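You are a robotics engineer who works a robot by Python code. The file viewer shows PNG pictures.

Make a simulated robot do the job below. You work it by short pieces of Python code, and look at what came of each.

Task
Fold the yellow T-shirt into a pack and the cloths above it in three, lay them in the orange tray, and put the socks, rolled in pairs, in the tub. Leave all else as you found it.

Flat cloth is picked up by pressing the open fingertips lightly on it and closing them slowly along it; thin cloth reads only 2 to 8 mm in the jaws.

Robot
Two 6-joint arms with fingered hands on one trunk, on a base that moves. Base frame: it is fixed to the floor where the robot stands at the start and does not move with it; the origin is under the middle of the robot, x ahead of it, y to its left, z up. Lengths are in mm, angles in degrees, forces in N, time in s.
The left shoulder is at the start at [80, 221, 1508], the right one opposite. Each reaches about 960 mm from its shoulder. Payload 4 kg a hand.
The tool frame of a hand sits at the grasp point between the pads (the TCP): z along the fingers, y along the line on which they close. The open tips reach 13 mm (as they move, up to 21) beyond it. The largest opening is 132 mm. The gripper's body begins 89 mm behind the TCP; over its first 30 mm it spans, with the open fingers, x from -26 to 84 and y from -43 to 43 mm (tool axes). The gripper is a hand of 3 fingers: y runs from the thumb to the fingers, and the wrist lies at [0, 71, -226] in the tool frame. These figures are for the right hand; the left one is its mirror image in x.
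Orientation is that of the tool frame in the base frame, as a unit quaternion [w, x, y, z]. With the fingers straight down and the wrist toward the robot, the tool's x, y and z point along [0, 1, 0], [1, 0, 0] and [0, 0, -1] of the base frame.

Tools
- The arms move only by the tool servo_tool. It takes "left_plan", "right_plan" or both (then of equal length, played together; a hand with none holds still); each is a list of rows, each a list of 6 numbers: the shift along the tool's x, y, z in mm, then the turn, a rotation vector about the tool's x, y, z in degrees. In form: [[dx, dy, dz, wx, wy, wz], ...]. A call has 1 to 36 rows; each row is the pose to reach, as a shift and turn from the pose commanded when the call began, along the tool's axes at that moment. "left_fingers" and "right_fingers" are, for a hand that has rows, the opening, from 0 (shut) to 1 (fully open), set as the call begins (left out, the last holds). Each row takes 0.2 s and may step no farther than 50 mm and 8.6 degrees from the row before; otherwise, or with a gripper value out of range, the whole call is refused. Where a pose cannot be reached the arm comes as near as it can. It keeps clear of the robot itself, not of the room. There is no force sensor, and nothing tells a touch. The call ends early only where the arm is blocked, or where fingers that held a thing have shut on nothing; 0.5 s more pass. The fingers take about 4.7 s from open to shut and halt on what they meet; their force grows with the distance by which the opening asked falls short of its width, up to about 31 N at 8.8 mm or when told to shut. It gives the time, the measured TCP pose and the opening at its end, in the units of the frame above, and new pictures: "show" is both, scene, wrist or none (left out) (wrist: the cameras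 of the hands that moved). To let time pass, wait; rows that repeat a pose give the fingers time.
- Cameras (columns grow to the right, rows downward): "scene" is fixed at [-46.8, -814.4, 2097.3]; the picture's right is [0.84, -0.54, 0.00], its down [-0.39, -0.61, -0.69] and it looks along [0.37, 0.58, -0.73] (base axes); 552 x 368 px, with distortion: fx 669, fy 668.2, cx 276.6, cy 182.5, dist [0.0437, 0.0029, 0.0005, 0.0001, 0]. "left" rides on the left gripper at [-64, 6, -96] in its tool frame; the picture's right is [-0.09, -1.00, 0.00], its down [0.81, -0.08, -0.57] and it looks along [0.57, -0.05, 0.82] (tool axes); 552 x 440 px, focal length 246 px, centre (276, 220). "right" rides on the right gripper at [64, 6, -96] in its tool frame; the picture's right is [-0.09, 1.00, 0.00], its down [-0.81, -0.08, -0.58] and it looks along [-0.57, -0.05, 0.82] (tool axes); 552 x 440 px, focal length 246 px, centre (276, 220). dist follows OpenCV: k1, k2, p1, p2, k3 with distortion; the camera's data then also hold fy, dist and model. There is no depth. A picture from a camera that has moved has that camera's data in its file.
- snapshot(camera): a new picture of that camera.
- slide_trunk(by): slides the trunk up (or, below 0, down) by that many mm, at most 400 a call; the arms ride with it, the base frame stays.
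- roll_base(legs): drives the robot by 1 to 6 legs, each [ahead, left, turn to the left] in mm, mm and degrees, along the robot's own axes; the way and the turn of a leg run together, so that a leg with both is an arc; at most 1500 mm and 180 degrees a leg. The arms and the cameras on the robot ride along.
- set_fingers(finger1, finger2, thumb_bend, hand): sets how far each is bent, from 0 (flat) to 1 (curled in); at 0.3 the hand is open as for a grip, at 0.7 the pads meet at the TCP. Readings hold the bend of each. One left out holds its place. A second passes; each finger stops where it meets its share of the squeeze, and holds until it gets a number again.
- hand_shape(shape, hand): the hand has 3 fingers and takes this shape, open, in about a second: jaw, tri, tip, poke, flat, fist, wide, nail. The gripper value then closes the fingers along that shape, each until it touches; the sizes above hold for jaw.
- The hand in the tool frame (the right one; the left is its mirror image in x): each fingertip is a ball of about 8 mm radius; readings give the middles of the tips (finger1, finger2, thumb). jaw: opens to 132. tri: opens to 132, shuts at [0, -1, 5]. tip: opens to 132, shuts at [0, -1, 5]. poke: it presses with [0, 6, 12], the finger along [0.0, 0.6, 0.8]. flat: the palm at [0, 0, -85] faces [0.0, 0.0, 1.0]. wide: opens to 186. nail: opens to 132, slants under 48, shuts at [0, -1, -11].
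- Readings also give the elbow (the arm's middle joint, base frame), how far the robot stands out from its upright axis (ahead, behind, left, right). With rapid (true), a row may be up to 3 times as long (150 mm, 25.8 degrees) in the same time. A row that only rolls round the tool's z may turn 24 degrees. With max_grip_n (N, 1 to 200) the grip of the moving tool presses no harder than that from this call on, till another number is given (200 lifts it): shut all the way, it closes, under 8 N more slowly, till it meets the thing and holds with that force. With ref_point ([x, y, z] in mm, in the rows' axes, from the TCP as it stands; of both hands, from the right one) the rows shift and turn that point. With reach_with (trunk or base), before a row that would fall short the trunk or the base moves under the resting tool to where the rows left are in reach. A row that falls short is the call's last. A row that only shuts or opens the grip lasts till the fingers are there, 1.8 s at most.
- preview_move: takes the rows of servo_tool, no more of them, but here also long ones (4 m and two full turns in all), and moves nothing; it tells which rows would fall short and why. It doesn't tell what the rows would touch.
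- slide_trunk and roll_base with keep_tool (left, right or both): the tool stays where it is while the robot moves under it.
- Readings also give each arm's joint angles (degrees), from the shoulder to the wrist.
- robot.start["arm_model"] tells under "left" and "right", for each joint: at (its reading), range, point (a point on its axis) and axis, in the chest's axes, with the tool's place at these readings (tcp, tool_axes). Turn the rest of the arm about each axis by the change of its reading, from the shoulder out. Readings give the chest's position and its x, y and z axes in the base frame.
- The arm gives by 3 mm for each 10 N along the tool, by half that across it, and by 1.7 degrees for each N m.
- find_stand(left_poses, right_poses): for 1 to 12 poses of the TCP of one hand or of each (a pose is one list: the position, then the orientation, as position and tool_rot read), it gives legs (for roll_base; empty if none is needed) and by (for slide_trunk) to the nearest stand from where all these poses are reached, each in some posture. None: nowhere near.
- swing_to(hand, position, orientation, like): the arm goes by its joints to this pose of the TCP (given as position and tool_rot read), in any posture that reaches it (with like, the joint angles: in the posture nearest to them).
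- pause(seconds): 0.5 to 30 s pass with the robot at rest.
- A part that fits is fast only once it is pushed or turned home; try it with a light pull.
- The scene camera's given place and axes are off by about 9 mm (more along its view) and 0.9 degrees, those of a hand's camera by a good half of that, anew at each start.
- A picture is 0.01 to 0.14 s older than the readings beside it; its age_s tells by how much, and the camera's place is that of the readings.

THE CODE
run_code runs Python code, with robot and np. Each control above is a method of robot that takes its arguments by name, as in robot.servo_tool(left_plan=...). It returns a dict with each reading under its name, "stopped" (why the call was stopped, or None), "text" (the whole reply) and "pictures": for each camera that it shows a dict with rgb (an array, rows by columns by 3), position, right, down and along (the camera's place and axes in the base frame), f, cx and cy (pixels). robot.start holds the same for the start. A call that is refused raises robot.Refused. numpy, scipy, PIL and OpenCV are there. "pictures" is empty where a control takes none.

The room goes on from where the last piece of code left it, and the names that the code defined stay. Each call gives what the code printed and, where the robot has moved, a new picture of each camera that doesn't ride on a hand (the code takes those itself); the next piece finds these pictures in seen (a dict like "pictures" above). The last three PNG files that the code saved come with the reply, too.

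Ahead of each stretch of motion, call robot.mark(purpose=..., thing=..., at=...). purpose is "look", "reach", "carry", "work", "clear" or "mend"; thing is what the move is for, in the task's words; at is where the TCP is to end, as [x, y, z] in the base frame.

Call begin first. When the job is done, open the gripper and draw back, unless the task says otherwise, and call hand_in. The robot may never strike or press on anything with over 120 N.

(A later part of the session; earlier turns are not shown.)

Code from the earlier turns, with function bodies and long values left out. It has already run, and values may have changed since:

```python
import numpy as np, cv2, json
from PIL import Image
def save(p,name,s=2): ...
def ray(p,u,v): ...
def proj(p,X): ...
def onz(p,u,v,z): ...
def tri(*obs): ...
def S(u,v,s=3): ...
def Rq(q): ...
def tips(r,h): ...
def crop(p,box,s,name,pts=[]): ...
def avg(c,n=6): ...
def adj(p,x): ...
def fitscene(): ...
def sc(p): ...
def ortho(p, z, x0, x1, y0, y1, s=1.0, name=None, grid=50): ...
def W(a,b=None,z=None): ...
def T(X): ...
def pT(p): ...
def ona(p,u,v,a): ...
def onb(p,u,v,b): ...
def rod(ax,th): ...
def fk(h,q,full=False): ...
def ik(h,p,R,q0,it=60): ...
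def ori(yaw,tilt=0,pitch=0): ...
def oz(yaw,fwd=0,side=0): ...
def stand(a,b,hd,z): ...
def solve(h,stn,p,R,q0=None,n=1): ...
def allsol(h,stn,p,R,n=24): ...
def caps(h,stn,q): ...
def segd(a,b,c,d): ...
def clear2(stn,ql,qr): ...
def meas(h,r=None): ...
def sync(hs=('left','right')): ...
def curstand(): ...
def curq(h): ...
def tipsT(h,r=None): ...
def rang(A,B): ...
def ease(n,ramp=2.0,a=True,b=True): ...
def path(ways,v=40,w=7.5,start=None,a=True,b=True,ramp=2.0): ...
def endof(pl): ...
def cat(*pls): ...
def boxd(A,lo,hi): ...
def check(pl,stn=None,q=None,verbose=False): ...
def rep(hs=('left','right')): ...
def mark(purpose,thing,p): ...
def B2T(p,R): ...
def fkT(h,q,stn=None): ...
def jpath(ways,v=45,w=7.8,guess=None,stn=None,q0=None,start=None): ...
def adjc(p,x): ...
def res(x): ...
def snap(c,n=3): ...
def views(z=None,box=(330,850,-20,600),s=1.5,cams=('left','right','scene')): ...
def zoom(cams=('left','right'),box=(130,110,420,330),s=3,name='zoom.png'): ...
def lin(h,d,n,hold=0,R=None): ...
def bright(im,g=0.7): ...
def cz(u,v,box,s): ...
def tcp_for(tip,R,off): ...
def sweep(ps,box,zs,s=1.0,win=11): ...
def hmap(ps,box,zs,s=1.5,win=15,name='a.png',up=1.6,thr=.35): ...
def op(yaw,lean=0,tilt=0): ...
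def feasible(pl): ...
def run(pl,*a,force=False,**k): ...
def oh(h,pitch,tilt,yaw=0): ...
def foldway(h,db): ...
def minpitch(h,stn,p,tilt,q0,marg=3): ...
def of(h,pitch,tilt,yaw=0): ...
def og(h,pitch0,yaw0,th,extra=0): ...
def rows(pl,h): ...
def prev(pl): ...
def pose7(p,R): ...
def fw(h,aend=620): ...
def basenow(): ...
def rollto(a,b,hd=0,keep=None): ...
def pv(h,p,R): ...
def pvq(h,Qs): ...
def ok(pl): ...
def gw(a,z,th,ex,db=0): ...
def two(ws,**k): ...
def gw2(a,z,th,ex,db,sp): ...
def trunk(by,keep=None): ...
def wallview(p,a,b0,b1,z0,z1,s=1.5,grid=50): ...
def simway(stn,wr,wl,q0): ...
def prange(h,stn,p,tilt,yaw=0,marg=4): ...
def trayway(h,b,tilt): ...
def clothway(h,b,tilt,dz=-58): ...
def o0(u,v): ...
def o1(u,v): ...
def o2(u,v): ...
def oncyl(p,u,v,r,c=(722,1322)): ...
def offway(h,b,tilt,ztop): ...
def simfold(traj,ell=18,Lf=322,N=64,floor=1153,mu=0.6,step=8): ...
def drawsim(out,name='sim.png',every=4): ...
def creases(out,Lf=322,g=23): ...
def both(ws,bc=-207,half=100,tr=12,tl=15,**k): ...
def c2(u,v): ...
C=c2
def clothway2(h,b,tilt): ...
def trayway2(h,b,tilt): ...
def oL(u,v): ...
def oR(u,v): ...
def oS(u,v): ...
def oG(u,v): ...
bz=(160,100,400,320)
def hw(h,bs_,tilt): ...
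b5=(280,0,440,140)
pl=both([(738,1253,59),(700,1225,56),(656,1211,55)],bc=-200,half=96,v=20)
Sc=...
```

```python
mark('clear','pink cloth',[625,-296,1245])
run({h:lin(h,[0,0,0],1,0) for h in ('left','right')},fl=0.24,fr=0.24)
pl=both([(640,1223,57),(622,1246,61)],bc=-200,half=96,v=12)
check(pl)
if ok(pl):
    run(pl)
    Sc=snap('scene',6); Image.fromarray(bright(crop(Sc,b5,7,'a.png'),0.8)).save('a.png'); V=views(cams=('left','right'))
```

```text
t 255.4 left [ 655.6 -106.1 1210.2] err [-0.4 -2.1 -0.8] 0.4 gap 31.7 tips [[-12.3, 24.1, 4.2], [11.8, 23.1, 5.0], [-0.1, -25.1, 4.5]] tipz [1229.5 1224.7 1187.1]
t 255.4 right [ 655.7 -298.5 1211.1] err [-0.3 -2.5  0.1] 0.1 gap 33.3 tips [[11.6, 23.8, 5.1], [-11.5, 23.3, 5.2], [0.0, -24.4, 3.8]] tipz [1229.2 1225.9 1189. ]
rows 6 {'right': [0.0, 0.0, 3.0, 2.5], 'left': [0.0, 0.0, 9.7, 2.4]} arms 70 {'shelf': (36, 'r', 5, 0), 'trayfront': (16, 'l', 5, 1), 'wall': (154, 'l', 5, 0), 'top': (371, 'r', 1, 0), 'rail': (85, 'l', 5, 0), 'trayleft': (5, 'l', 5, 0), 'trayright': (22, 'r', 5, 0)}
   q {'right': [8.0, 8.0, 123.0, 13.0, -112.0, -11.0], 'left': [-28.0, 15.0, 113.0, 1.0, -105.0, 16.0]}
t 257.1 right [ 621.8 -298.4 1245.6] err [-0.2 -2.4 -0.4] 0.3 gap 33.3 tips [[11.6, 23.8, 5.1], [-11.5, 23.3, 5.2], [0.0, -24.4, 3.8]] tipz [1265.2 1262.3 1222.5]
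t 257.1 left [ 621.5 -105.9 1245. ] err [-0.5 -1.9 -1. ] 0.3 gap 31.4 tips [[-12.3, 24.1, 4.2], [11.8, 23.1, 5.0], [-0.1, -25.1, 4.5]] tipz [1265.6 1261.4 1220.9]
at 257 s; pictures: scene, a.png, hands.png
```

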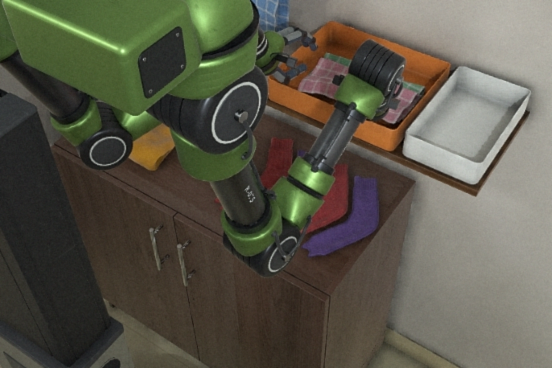

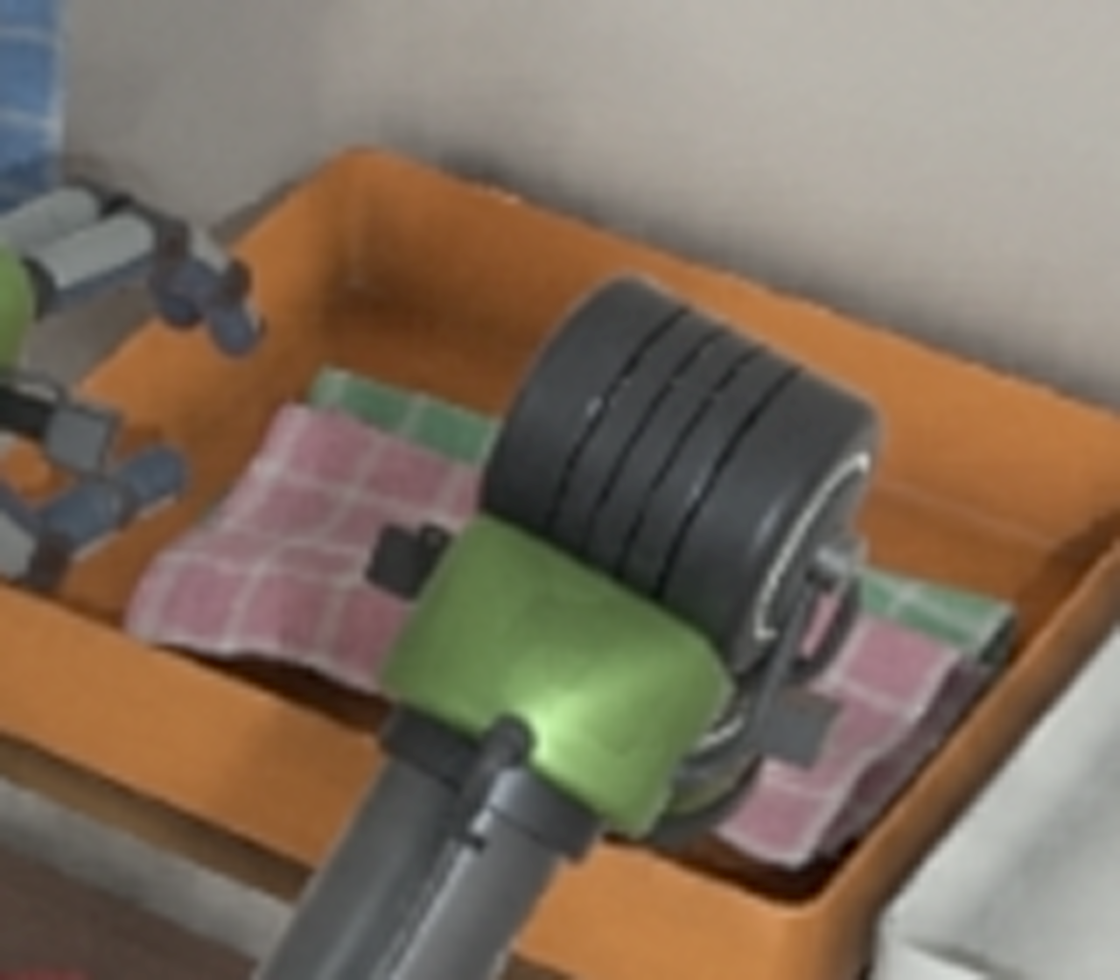

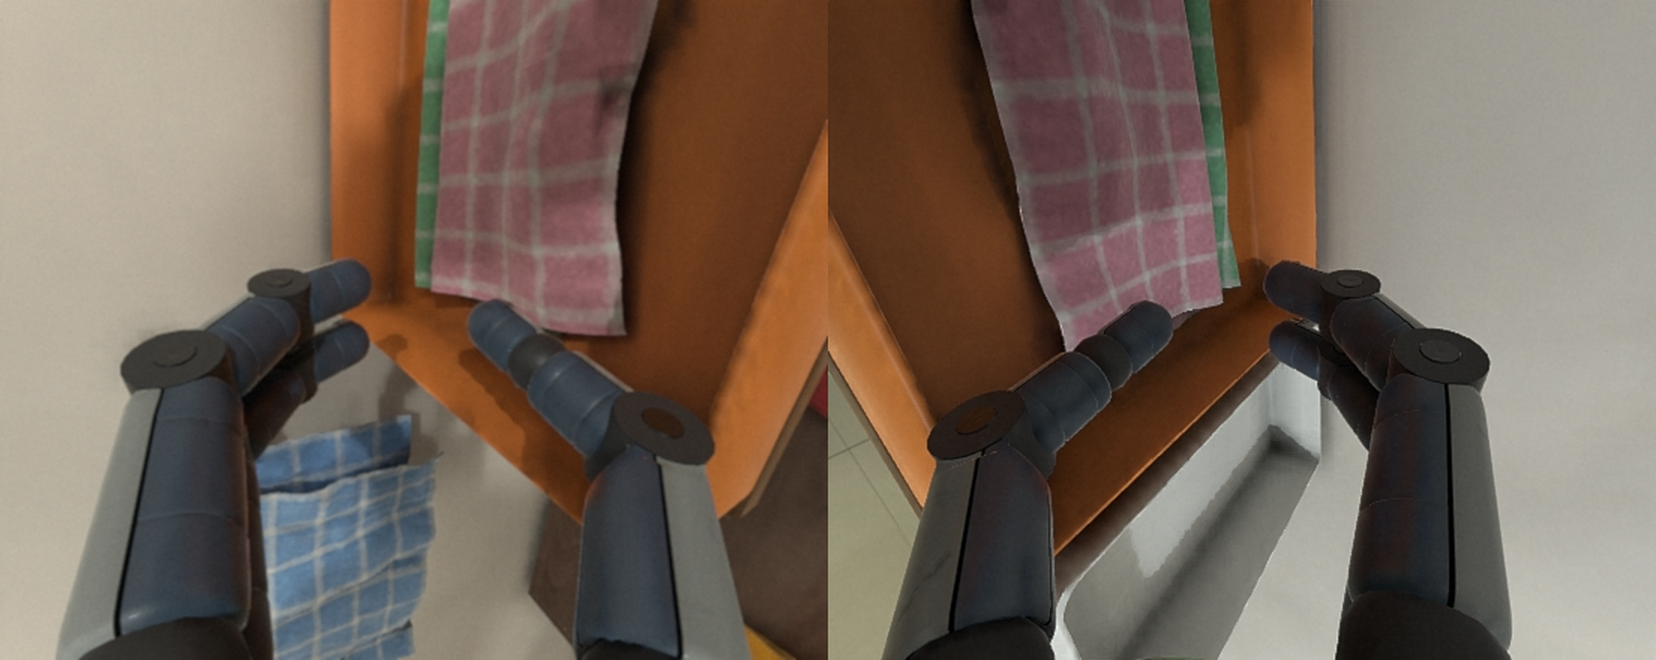

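```python
print('rim now',[onz(Sc,*cz(*uv,b5,7),1210).round().tolist() for uv in ((358,148),(810,905))],'before',[onz(Sc,*cz(*uv,b5,7),1210).round().tolist() for uv in ((370,139),(820,895))])
print('green far',tri((Sc,*cz(320,370,b5,7)),(V['left'],*C(415,287))),tri((Sc,*cz(1012,607,b5,7)),(V['right'],*C(1240,286))))
print('pink far',tri((Sc,*cz(280,405,b5,7)),(V['left'],*C(433,291))),tri((Sc,*cz(960,655,b5,7)),(V['right'],*C(1223,303))))
print('pink edge',tri((Sc,*cz(125,635,b5,7)),(V['left'],*C(627,334))),tri((Sc,*cz(800,868,b5,7)),(V['right'],*C(1067,352))))
```

```text
rim now [[811.0, -58.0, 1210.0], [560.0, -358.0, 1210.0]] before [[818.0, -58.0, 1210.0], [566.0, -359.0, 1210.0]]
green far (array([ 745.8,  -84.8, 1171.6]), [1.0, 1.0]) (array([ 760.2, -329.4, 1168.8]), [0.6, 0.6])
pink far (array([ 711.3,  -90.8, 1180.1]), [0.2, 0.2]) (array([ 721.8, -329.6, 1177.2]), [0.4, 0.4])
pink edge (array([ 600.5, -102.3, 1164.4]), [1.1, 1.1]) (array([ 625.6, -324.9, 1154.9]), [4.1, 4.1])
at 257 s; pictures: none, as the robot has not moved
```

```python
def totool(h,p,u,v,x):
    o,d=ray(p,u,v); P,R=meas(h); o=R.T@(o-P); d=R.T@d; return o+d*(x-o[0])/d[0]
for nm,uv,x in (('knuckle',(660,422),-11),('k-out',(714,440),-9),('out1',(720,520),-7),('out2',(748,655),-7),('dip',(530,355),-8),('tip',(495,322),0),('fk',(172,355),-23),('fout',(62,640),-20),('fout2',(122,370),-22)):
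    print(nm,totool('left',V['left'],*C(*uv),x).round())
```

```text
knuckle [-11. -49. -45.]
k-out [ -9. -61. -47.]
out1 [ -7. -52. -63.]
out2 [ -7. -43. -81.]
dip [ -8. -28. -21.]
tip [  0. -26.   6.]
fk [-23.  45. -48.]
fout [-20.  36. -85.]
fout2 [-22.  52. -51.]
at 257 s; pictures: none, as the robot has not moved
```

```python
mark('work','folded cloths in the tray',[745,-282,1189])
pl=cat(both([(672,1218,56),(692,1189,53)],bc=-202,half=80,v=[22,14]))
check(pl)
if ok(pl):
    run(pl)
    V=views(cams=('left','right'))
```

```text
rows 7 {'right': [0.0, 0.0, 3.6, 4.4], 'left': [0.0, 0.0, 10.1, 5.0]} arms 39 {'shelf': (13, 'l', 5, 6), 'trayfront': (15, 'r', 4, 6), 'wall': (113, 'l', 5, 6), 'top': (372, 'r', 1, 1), 'rail': (87, 'l', 3, 6), 'trayleft': (10, 'l', 4, 6), 'trayright': (23, 'r', 4, 6)}
   q {'right': [5.0, 18.0, 102.0, 11.0, -108.0, -9.0], 'left': [-25.0, 25.0, 91.0, 6.0, -100.0, 15.0]}
t 259.2 right [ 691.3 -284.3 1189.5] err [-0.7 -2.3  0.5] 0.3 gap 32.6 tips [[11.6, 23.8, 5.1], [-11.5, 23.3, 5.2], [0.6, -23.5, 3.7]] tipz [1207.  1203.7 1168.6]
t 259.2 left [ 690.9 -124.  1189.6] err [-1.1 -2.   0.6] 0.4 gap 31.4 tips [[-12.3, 24.1, 4.2], [11.8, 23.1, 5.0], [0.3, -23.8, 3.9]] tipz [1208.4 1203.4 1168.2]
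at 259 s; pictures: scene, hands.png
```

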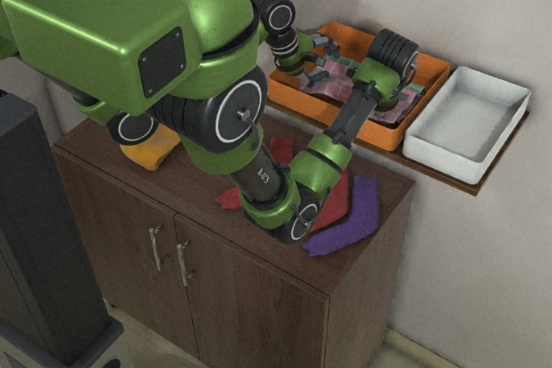

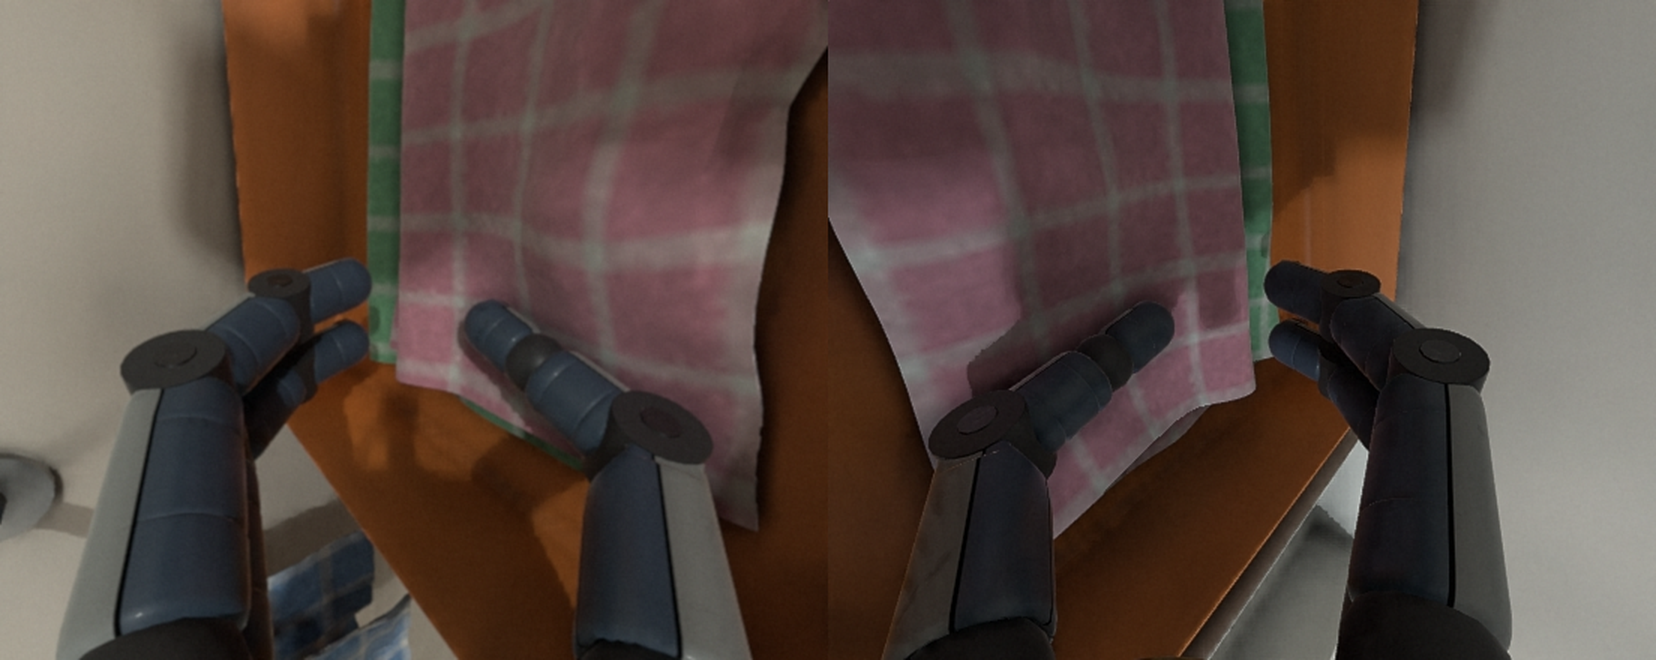

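```python
pl=path({'right':[([742,-282,1188],oh('right',53,12))],'left':[([754,-122,1188],oh('left',53,15))]},v=12)
check(pl)
if ok(pl):
    run(pl)
    Sc=snap('scene',6); Image.fromarray(bright(crop(Sc,(260,0,470,160),5.5,'a.png'),0.8)).save('a.png'); V=views(cams=('left','right'))
```

```text
rows 7 {'right': [0.0, 0.0, 7.3, 2.0], 'left': [0.0, 0.0, 15.3, 2.7]} arms 38 {'shelf': (12, 'l', 5, 6), 'trayfront': (18, 'r', 4, 0), 'wall': (51, 'l', 5, 6), 'top': (374, 'r', 1, 0), 'rail': (37, 'l', 3, 6), 'trayleft': (9, 'l', 4, 5), 'trayright': (22, 'r', 4, 3)}
   q {'right': [5.0, 25.0, 91.0, 10.0, -104.0, -10.0], 'left': [-22.0, 34.0, 76.0, 6.0, -94.0, 12.0]}
t 261.2 right [ 740.8 -284.1 1189.5] err [-1.2 -2.1  1.5] 0.1 gap 31.7 tips [[11.6, 23.8, 5.1], [-11.5, 23.3, 5.2], [0.2, -24.4, 3.6]] tipz [1206.9 1203.6 1167.9]
t 261.2 left [ 752.2 -123.8 1189.5] err [-1.8 -1.8  1.5] 0.3 gap 33.9 tips [[-12.3, 24.1, 4.2], [11.8, 23.1, 5.0], [0.2, -24.9, 2.2]] tipz [1208.2 1203.2 1168.3]
at 261 s; pictures: scene, a.png, hands.png
```

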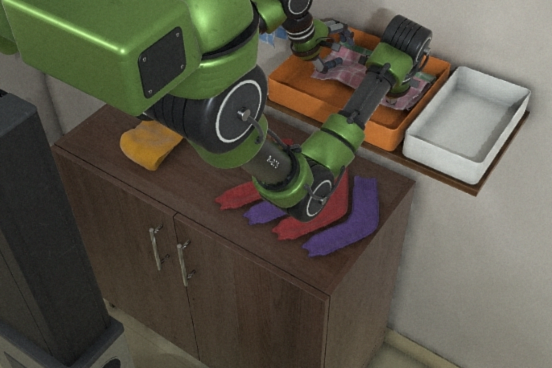

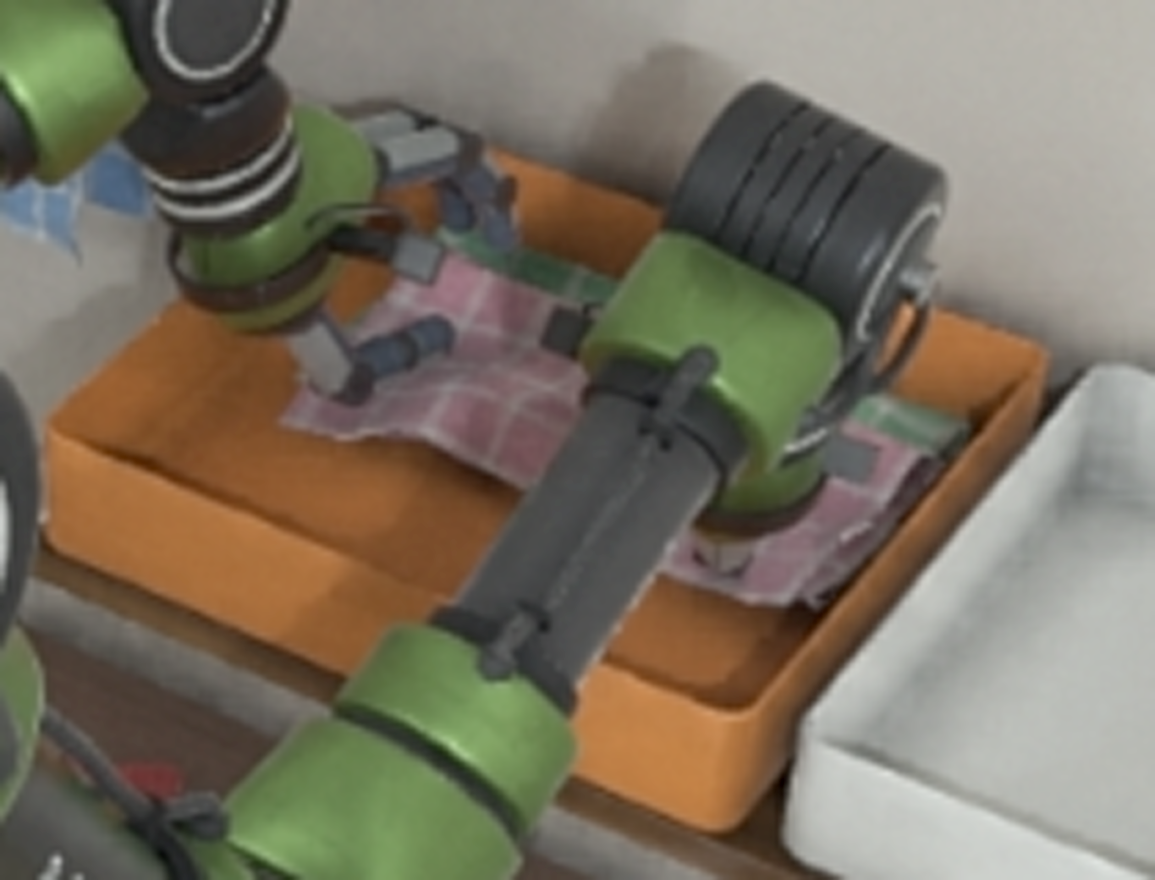

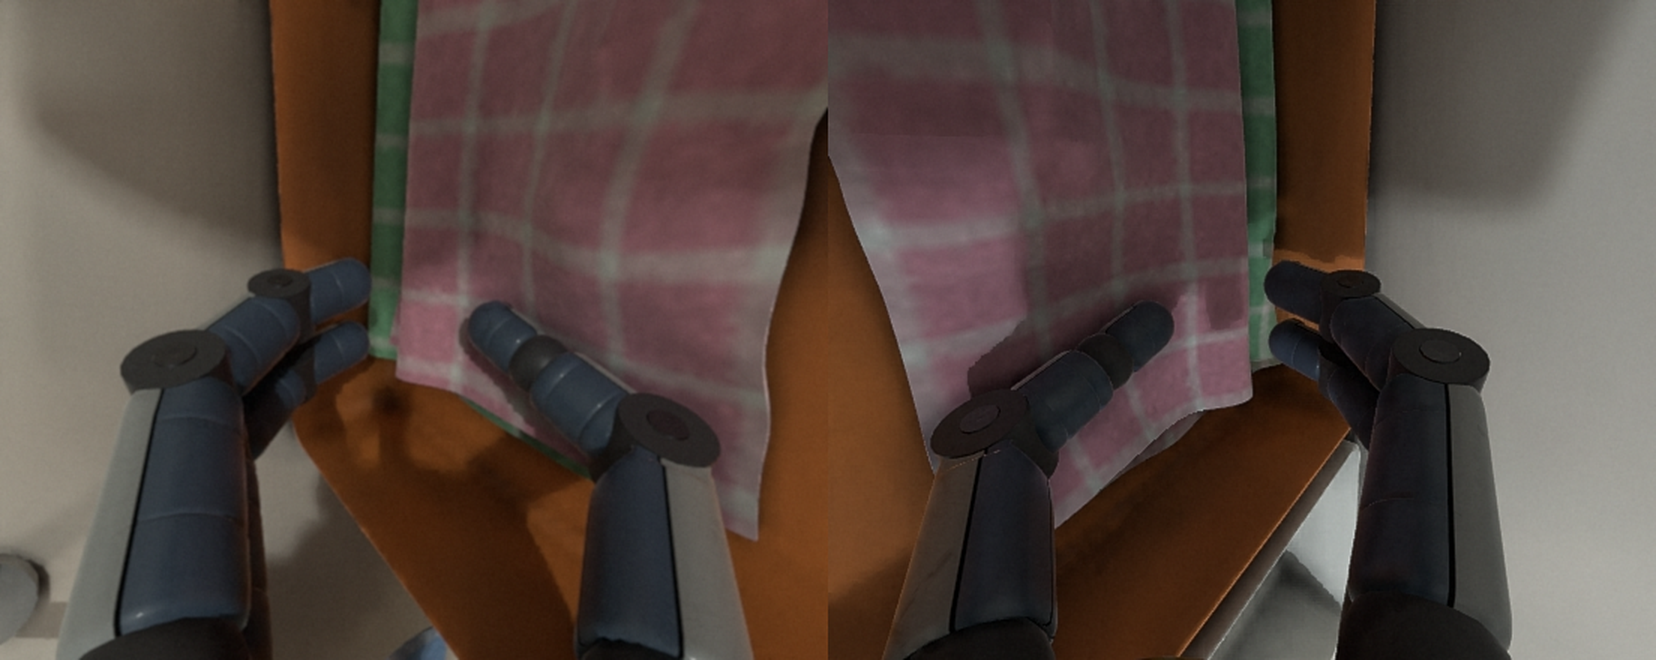

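```python
pl=path({'right':[([735,-282,1225],oh('right',56,12)),([660,-255,1275],oh('right',68,12)),([595,-90,1285],oh('right',82,11)),([590,42,1225],oh('right',102,9)),([612,54,1128],oh('right',124,8))],
         'left':[([745,-122,1225],oh('left',56,15)),([660,-85,1275],oh('left',68,15)),([595,90,1285],oh('left',82,15)),([590,226,1225],oh('left',102,15)),([612,240,1128],oh('left',124,15))]},v=[20,40,44,44,36])
check(pl)
if ok(pl):
    mark('reach','blue cloth',[612,54,1128]); run(pl)
    V=views(cams=('left','right')); Lp1=snap('left',6); Rp1=snap('right',6)
    Sc=snap('scene',6); Image.fromarray(bright(crop(Sc,(180,0,470,160),5,'a.png'),0.8)).save('a.png')
```

```text
rows 18 {'right': [0.0, 0.0, 7.7, 23.4], 'left': [0.0, 0.0, 14.5, 23.8]} arms 39 {'shelf': (19, 'l', 5, 0), 'trayfront': (27, 'r', 5, 11), 'wall': (52, 'l', 5, 0), 'top': (172, 'r', 3, 17), 'rail': (41, 'l', 3, 0), 'trayleft': (14, 'l', 5, 0), 'trayright': (27, 'r', 4, 0)}
   q {'right': [-46.0, 15.0, 52.0, -107.0, -42.0, 114.0], 'left': [25.0, -2.0, 73.0, 103.0, -38.0, -120.0]}
t 266.2 right [ 612.    52.2 1128.3] err [-0.  -1.8  0.3] 0.2 gap 31.7 tips [[11.6, 23.8, 5.1], [-11.5, 23.3, 5.2], [0.2, -24.4, 3.6]] tipz [1150.  1151.4 1110. ]
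t 266.2 left [ 612.3  238.4 1128.6] err [ 0.3 -1.6  0.6] 0.3 gap 32.3 tips [[-12.3, 24.1, 4.2], [11.8, 23.1, 5.0], [0.1, -24.7, 4.4]] tipz [1149.1 1152.2 1110.5]
at 266 s; pictures: scene, hands.png, a.png
```

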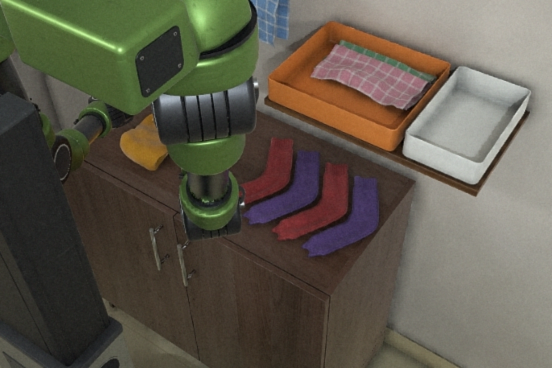

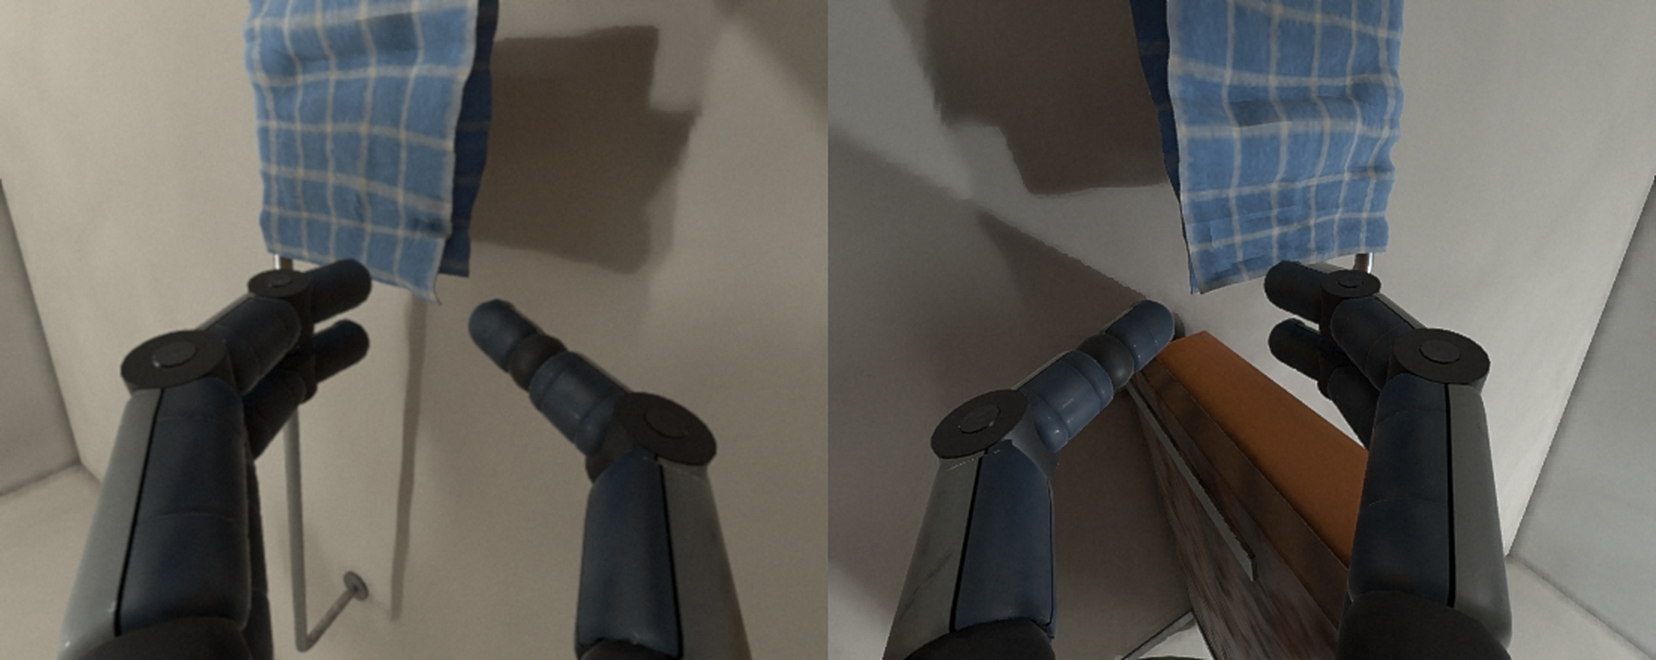

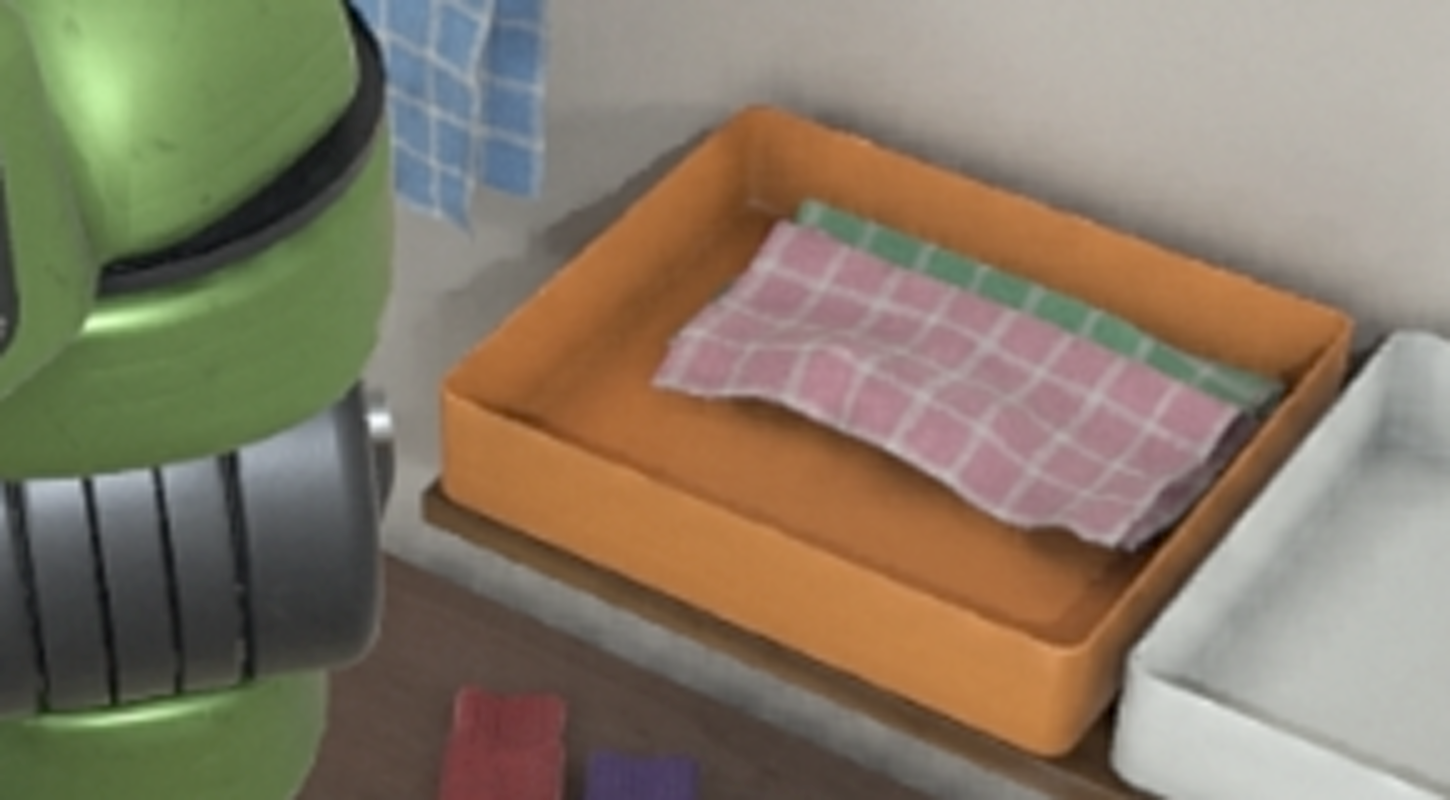

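```python
b6=(180,0,470,160)
print('FR',tri((Rp1,*C(1199,293)),(Sc,*cz(471,235,b6,5))),'s1',tri((Rp1,*C(1186,245)),(Sc,*cz(437,213,b6,5))))
for z in (1165,1168,1171):
    print(z,'Lfront',[onz(Lp1,*C(u,v),z).round()[:2].tolist() for u,v in ((438,304),(435,280),(444,245),(450,235),(451,190))],'Lback',[onz(Lp1,*C(u,v),z).round()[:2].tolist() for u,v in ((469,276),(470,225),(480,190))])
    print(z,'Rfront',[onz(Rp1,*C(u,v),z).round()[:2].tolist() for u,v in ((1199,293),(1190,262),(1185,240),(1182,200))],'Rback',[onz(Rp1,*C(u,v),z+4).round()[:2].tolist() for u,v in ((1191,293),(1182,215),(1168,165))])
bl=(250,90,340,215); br=(205,90,295,215)
Image.fromarray(np.hstack([bright(crop(Lp1,bl,8,'a.png'),0.7),bright(crop(Rp1,br,8,'a.png'),0.55)])).save('a.png')
print([onz(Sc,*cz(*uv,b6,5),z).round().tolist() for uv,z in (((805,200),1170),((1280,385),1170),((782,222),1178),((1243,408),1178),((652,385),1162),((1115,547),1160),((755,107),1210),((1060,650),1210))])
```

```text
FR (array([ 704.6,   30. , 1164.2]), [1.9, 1.9]) s1 (array([ 712.5,   56.4, 1163.2]), [0.4, 0.4])
1165 Lfront [[693.0, 255.0], [687.0, 240.0], [693.0, 222.0], [698.0, 218.0], [694.0, 195.0]] Lback [[731.0, 244.0], [722.0, 213.0], [730.0, 193.0]]
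1165 Rfront [[709.0, 27.0], [715.0, 45.0], [718.0, 58.0], [713.0, 81.0]] Rback [[731.0, 19.0], [726.0, 71.0], [734.0, 98.0]]
1168 Lfront [[699.0, 257.0], [692.0, 242.0], [698.0, 223.0], [704.0, 218.0], [700.0, 195.0]] Lback [[738.0, 245.0], [729.0, 213.0], [737.0, 193.0]]
1168 Rfront [[716.0, 24.0], [722.0, 43.0], [725.0, 56.0], [720.0, 80.0]] Rback [[739.0, 16.0], [733.0, 69.0], [742.0, 98.0]]
1171 Lfront [[704.0, 258.0], [698.0, 243.0], [704.0, 224.0], [710.0, 219.0], [705.0, 195.0]] Lback [[745.0, 247.0], [736.0, 214.0], [744.0, 193.0]]
1171 Rfront [[723.0, 21.0], [730.0, 41.0], [732.0, 54.0], [727.0, 79.0]] Rback [[746.0, 13.0], [740.0, 68.0], [749.0, 97.0]]
[[810.0, -88.0, 1170.0], [804.0, -336.0, 1170.0], [779.0, -94.0, 1178.0], [771.0, -333.0, 1178.0], [660.0, -98.0, 1162.0], [677.0, -321.0, 1160.0], [810.0, -58.0, 1210.0], [554.0, -354.0, 1210.0]]
at 266 s; pictures: a.png
```

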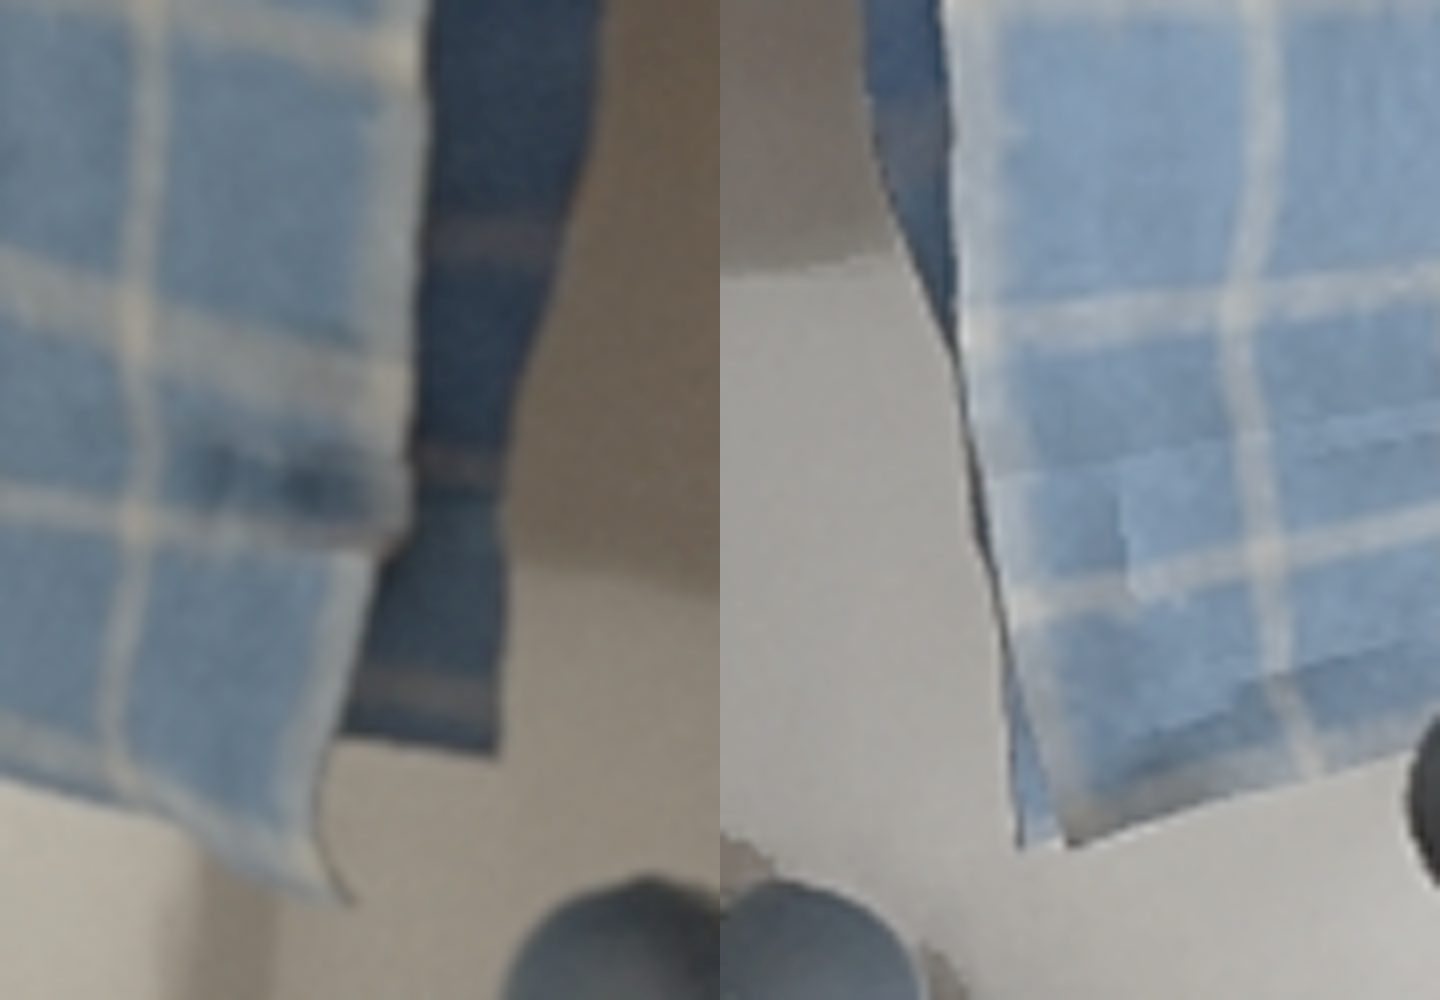

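```python
mark('reach','blue cloth',[695,238,1191])
pl=path({'right':[([655,55,1143],oh('right',125,8)),([676,56,1152],oh('right',127,8)),([682,57,1158],oh('right',127,8))],
         'left':[([670,238,1157],oh('left',126,15)),([695,238,1172],oh('left',127,15)),([695,238,1191],oh('left',127,15))]},v=[25,14,10])
check(pl)
if ok(pl):
    run(pl)
    zoom(box=(160,100,400,320),s=3.4)
```

```text
rows 8 {'right': [0.0, 0.0, 36.7, 4.0], 'left': [0.0, 0.0, 51.2, 3.1]} arms 55 {'shelf': (44, 'r', 4, 7), 'trayfront': (65, 'r', 4, 7), 'wall': (110, 'l', 5, 5), 'top': (174, 'r', 3, 0), 'rail': (-26, 'l', 5, 6), 'trayleft': (65, 'r', 4, 7), 'trayright': (292, 'r', 1, 6)}
   q {'right': [-40.0, 25.0, 39.0, -119.0, -40.0, 123.0], 'left': [20.0, 8.0, 71.0, 100.0, -32.0, -113.0]}
t 269.0 right [ 682.6   54.9 1158.5] err [ 0.6 -2.1  0.5] 0.3 gap 31.7 tips [[11.6, 23.8, 5.1], [-11.5, 23.3, 5.2], [0.2, -24.4, 3.6]] tipz [1179.6 1181.2 1141.1]
t 269.0 left [ 695.1  235.8 1191.7] err [ 0.1 -2.2  0.7] 0.2 gap 32.3 tips [[-12.3, 24.1, 4.2], [11.8, 23.1, 5.0], [0.1, -24.7, 4.4]] tipz [1211.5 1214.9 1174.6]
at 269 s; pictures: scene, zoom.png
```

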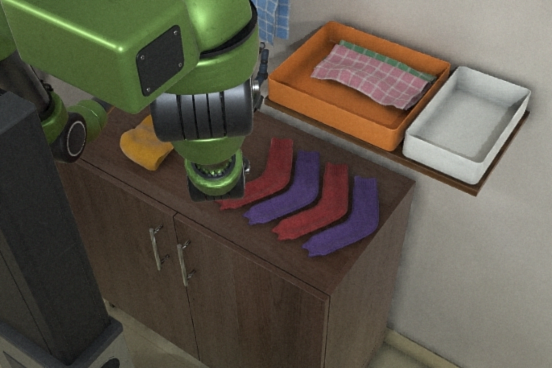

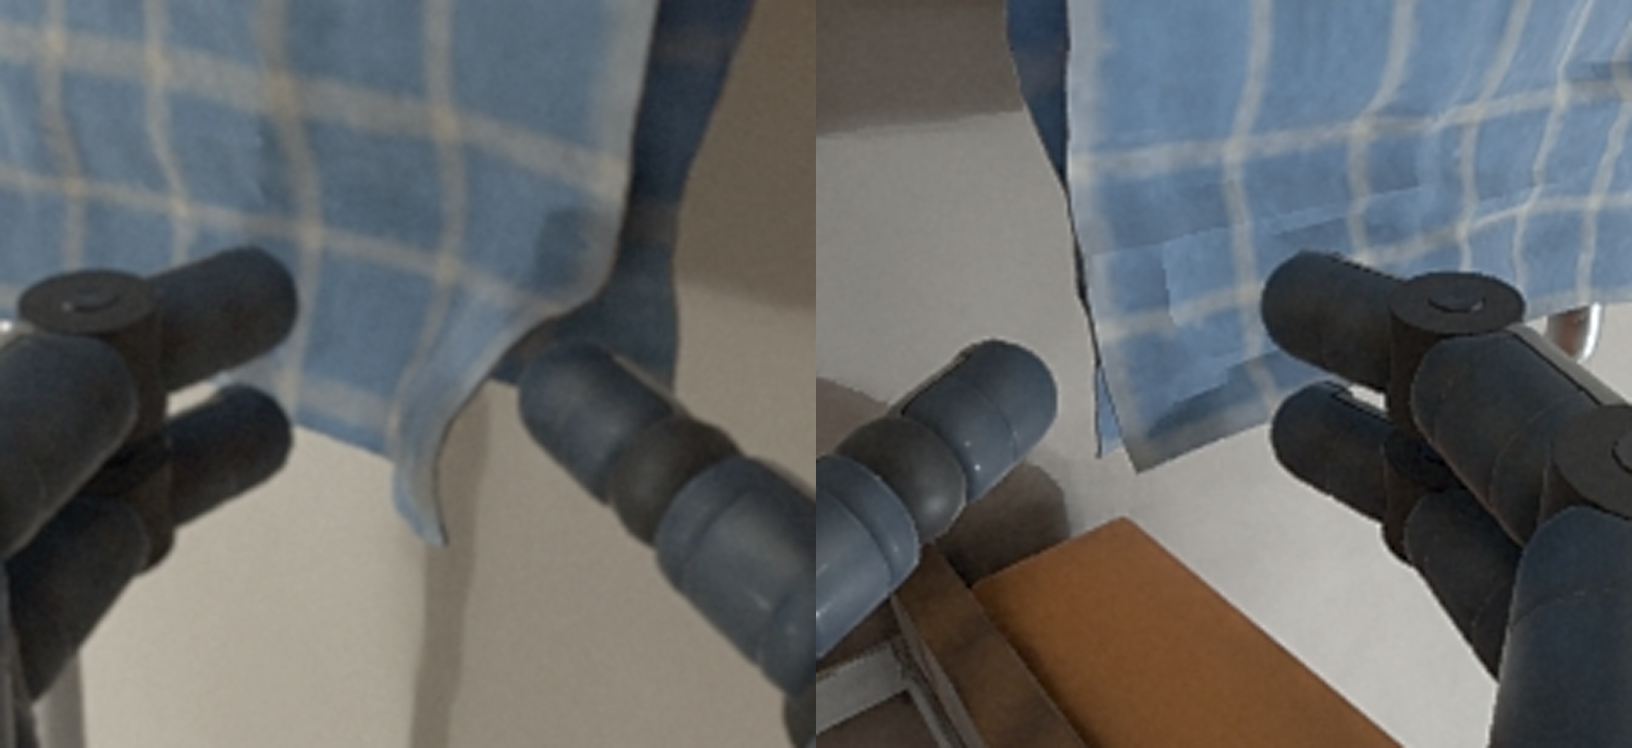

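```python
p=snap('left',6); pr_=snap('right',6)
for nm,uv,uv0 in (('corner',(443,545),(353,905)),('s1 edge',(555,312),(385,555)),('s2 edge',(625,190),(413,395)),('x11',(450,268),(135,522)),('x01',(395,440),(115,765))):
    print(nm,tri((p,*cz(*uv,bz,3.4)),(Lp1,*cz(*uv0,bl,8))))
for nm,uv,uv0 in (('corner',(1138,472),(1072,850)),('s1 edge',(1092,330),(1002,610)),('back',(1098,458),(1018,850))):
    print('R',nm,tri((pr_,*cz(uv[0]-816,uv[1],bz,3.4)),(Rp1,*cz(uv0[0]-720,uv0[1],br,8))))
```

```text
corner (array([ 696.9,  255.7, 1174.7]), [8.5, 8.5])
s1 edge (array([ 719.3,  223.2, 1180. ]), [2.4, 2.4])
s2 edge (array([ 706.8,  204.4, 1169.9]), [0.1, 0.1])
x11 (array([ 684.1,  216.2, 1184. ]), [3.7, 3.7])
x01 (array([ 709.2,  249.5, 1204.2]), [1.2, 1.2])
R corner (array([ 720.2,   21.1, 1171.5]), [0.3, 0.3])
R s1 edge (array([ 736.8,   47.2, 1174.4]), [0.2, 0.2])
R back (array([ 743.2,   13.8, 1173.8]), [0.0, 0.0])
at 269 s; pictures: none, as the robot has not moved
```

```python
run({'left':lin('left',[0,-1,3],1,0)},fl=0,quiet=True)
run({'left':lin('left',[0,0,0],1,0)},fl=0,quiet=True)
mark('carry','blue cloth',[650,237,1215])
run(path({'left':[([650,237,1215],oh('left',123,15))]},v=20))
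zoom(box=(160,100,400,320),s=3.4); pr_=snap('right',6); Sc=snap('scene',6)
Image.fromarray(bright(crop(Sc,(240,0,320,80),9,'a.png'),0.8)).save('a.png')
```

```text
t 272.3 left [ 650.2  235.4 1216.1] err [ 0.2 -1.6  1.1] 0.2 gap 0.0 tips [[-11.7, -4.2, 2.7], [11.7, 4.4, 5.3], [-0.4, 0.4, 3.3]] tipz [1212.3 1224.3 1218.1]
at 273 s; pictures: scene, zoom.png, a.png
```

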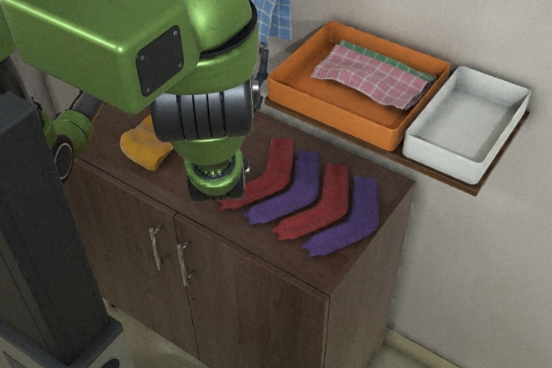

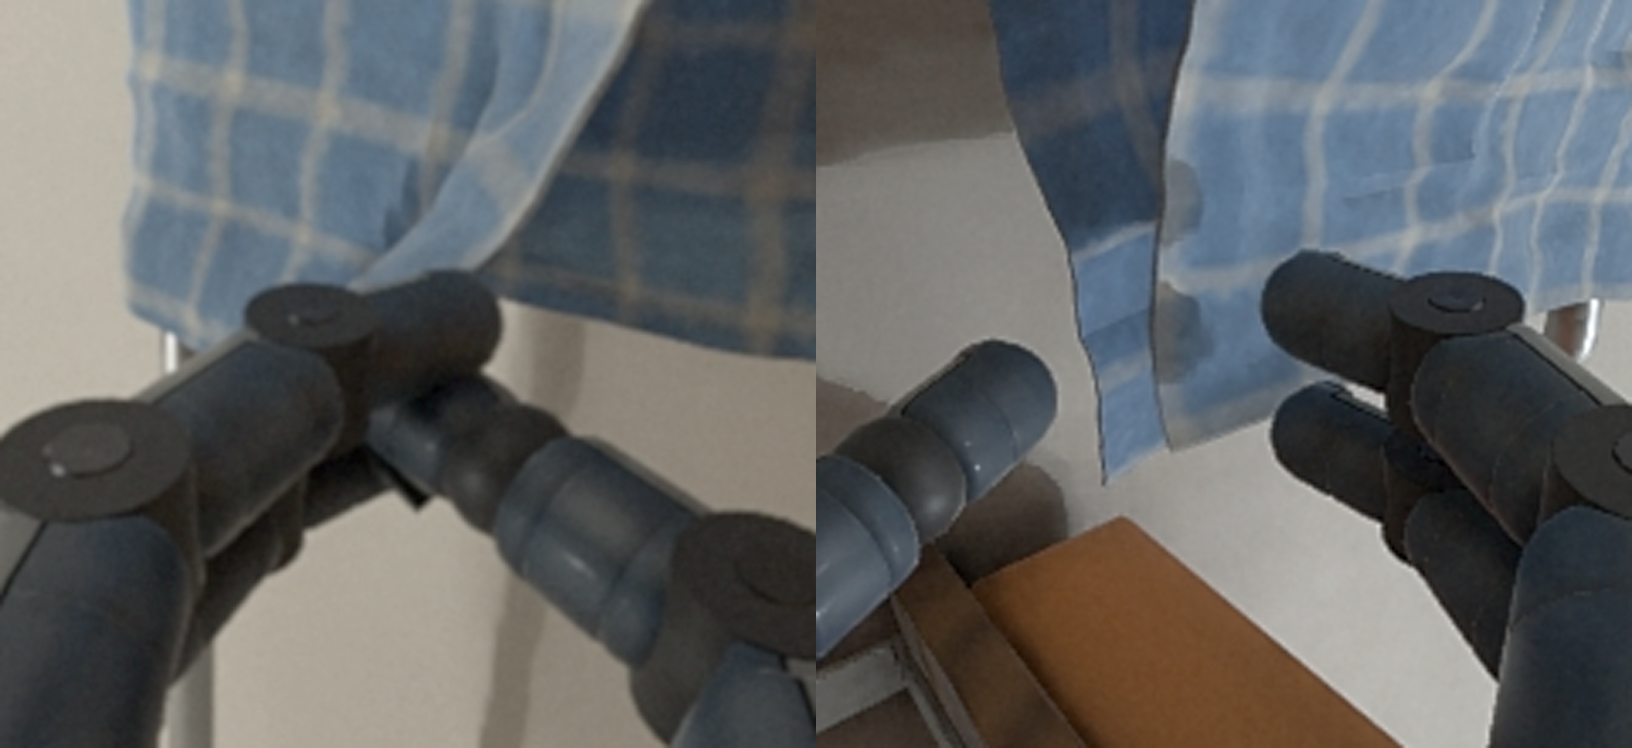

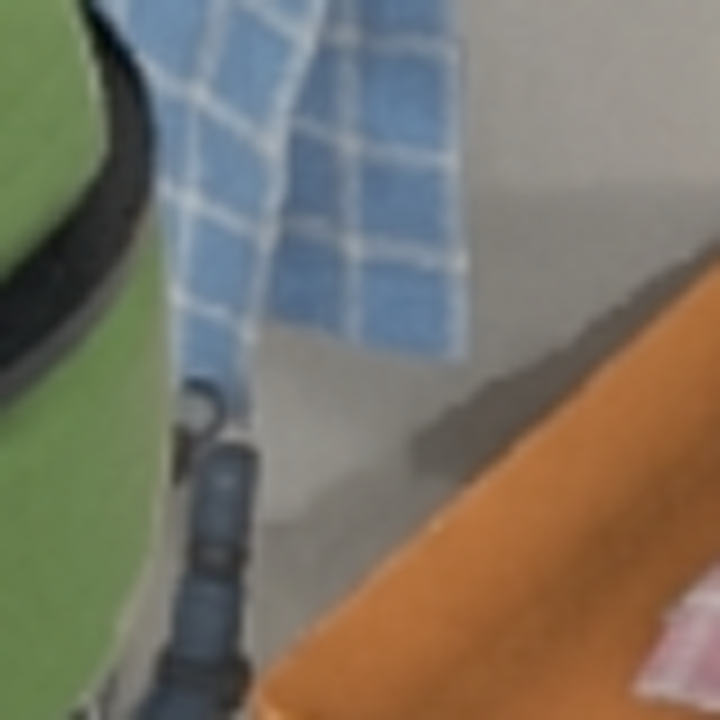

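```python
b7=(240,0,320,80)
print('FR',tri((pr_,*cz(1170-816,450,bz,3.4)),(Sc,*cz(243,425,b7,9))))
print('BR',tri((pr_,*cz(1104-816,486,bz,3.4)),(Sc,*cz(465,360,b7,9))))
print('x01',tri((pr_,*cz(1283-816,400,bz,3.4)),(Sc,*cz(247,335,b7,9))))
for z in (1166,1169,1172): print([onz(pr_,*cz(u-816,v,bz,3.4),z).round()[:2].tolist() for u,v in ((1170,450),(1152,350),(1155,280),(1168,80))])
```

```text
FR (array([ 692.4,   42.4, 1165.8]), [2.0, 2.0])
BR (array([ 741.5,    6.8, 1173.4]), [0.1, 0.1])
x01 (array([ 694.7,   41.5, 1192.5]), [2.4, 2.4])
[[695.0, 39.0], [697.0, 57.0], [693.0, 70.0], [683.0, 99.0]]
[[700.0, 36.0], [702.0, 55.0], [698.0, 68.0], [688.0, 98.0]]
[[706.0, 32.0], [707.0, 52.0], [703.0, 66.0], [693.0, 98.0]]
at 273 s; pictures: none, as the robot has not moved
```

```python
mark('reach','blue cloth',[691,64,1188])
run(path({'right':[([693,64,1170],oh('right',127,8)),([691,64,1188],oh('right',127,8))]},v=12))
zoom(box=(160,100,400,320),s=3.4)
```

```text
t 274.3 right [ 690.5   62.1 1187.9] err [-0.5 -1.9 -0.1] 0.3 gap 31.7 tips [[11.6, 23.8, 5.1], [-11.5, 23.3, 5.2], [0.2, -24.4, 3.6]] tipz [1209.  1210.6 1170.5]
at 274 s; pictures: scene, zoom.png
```

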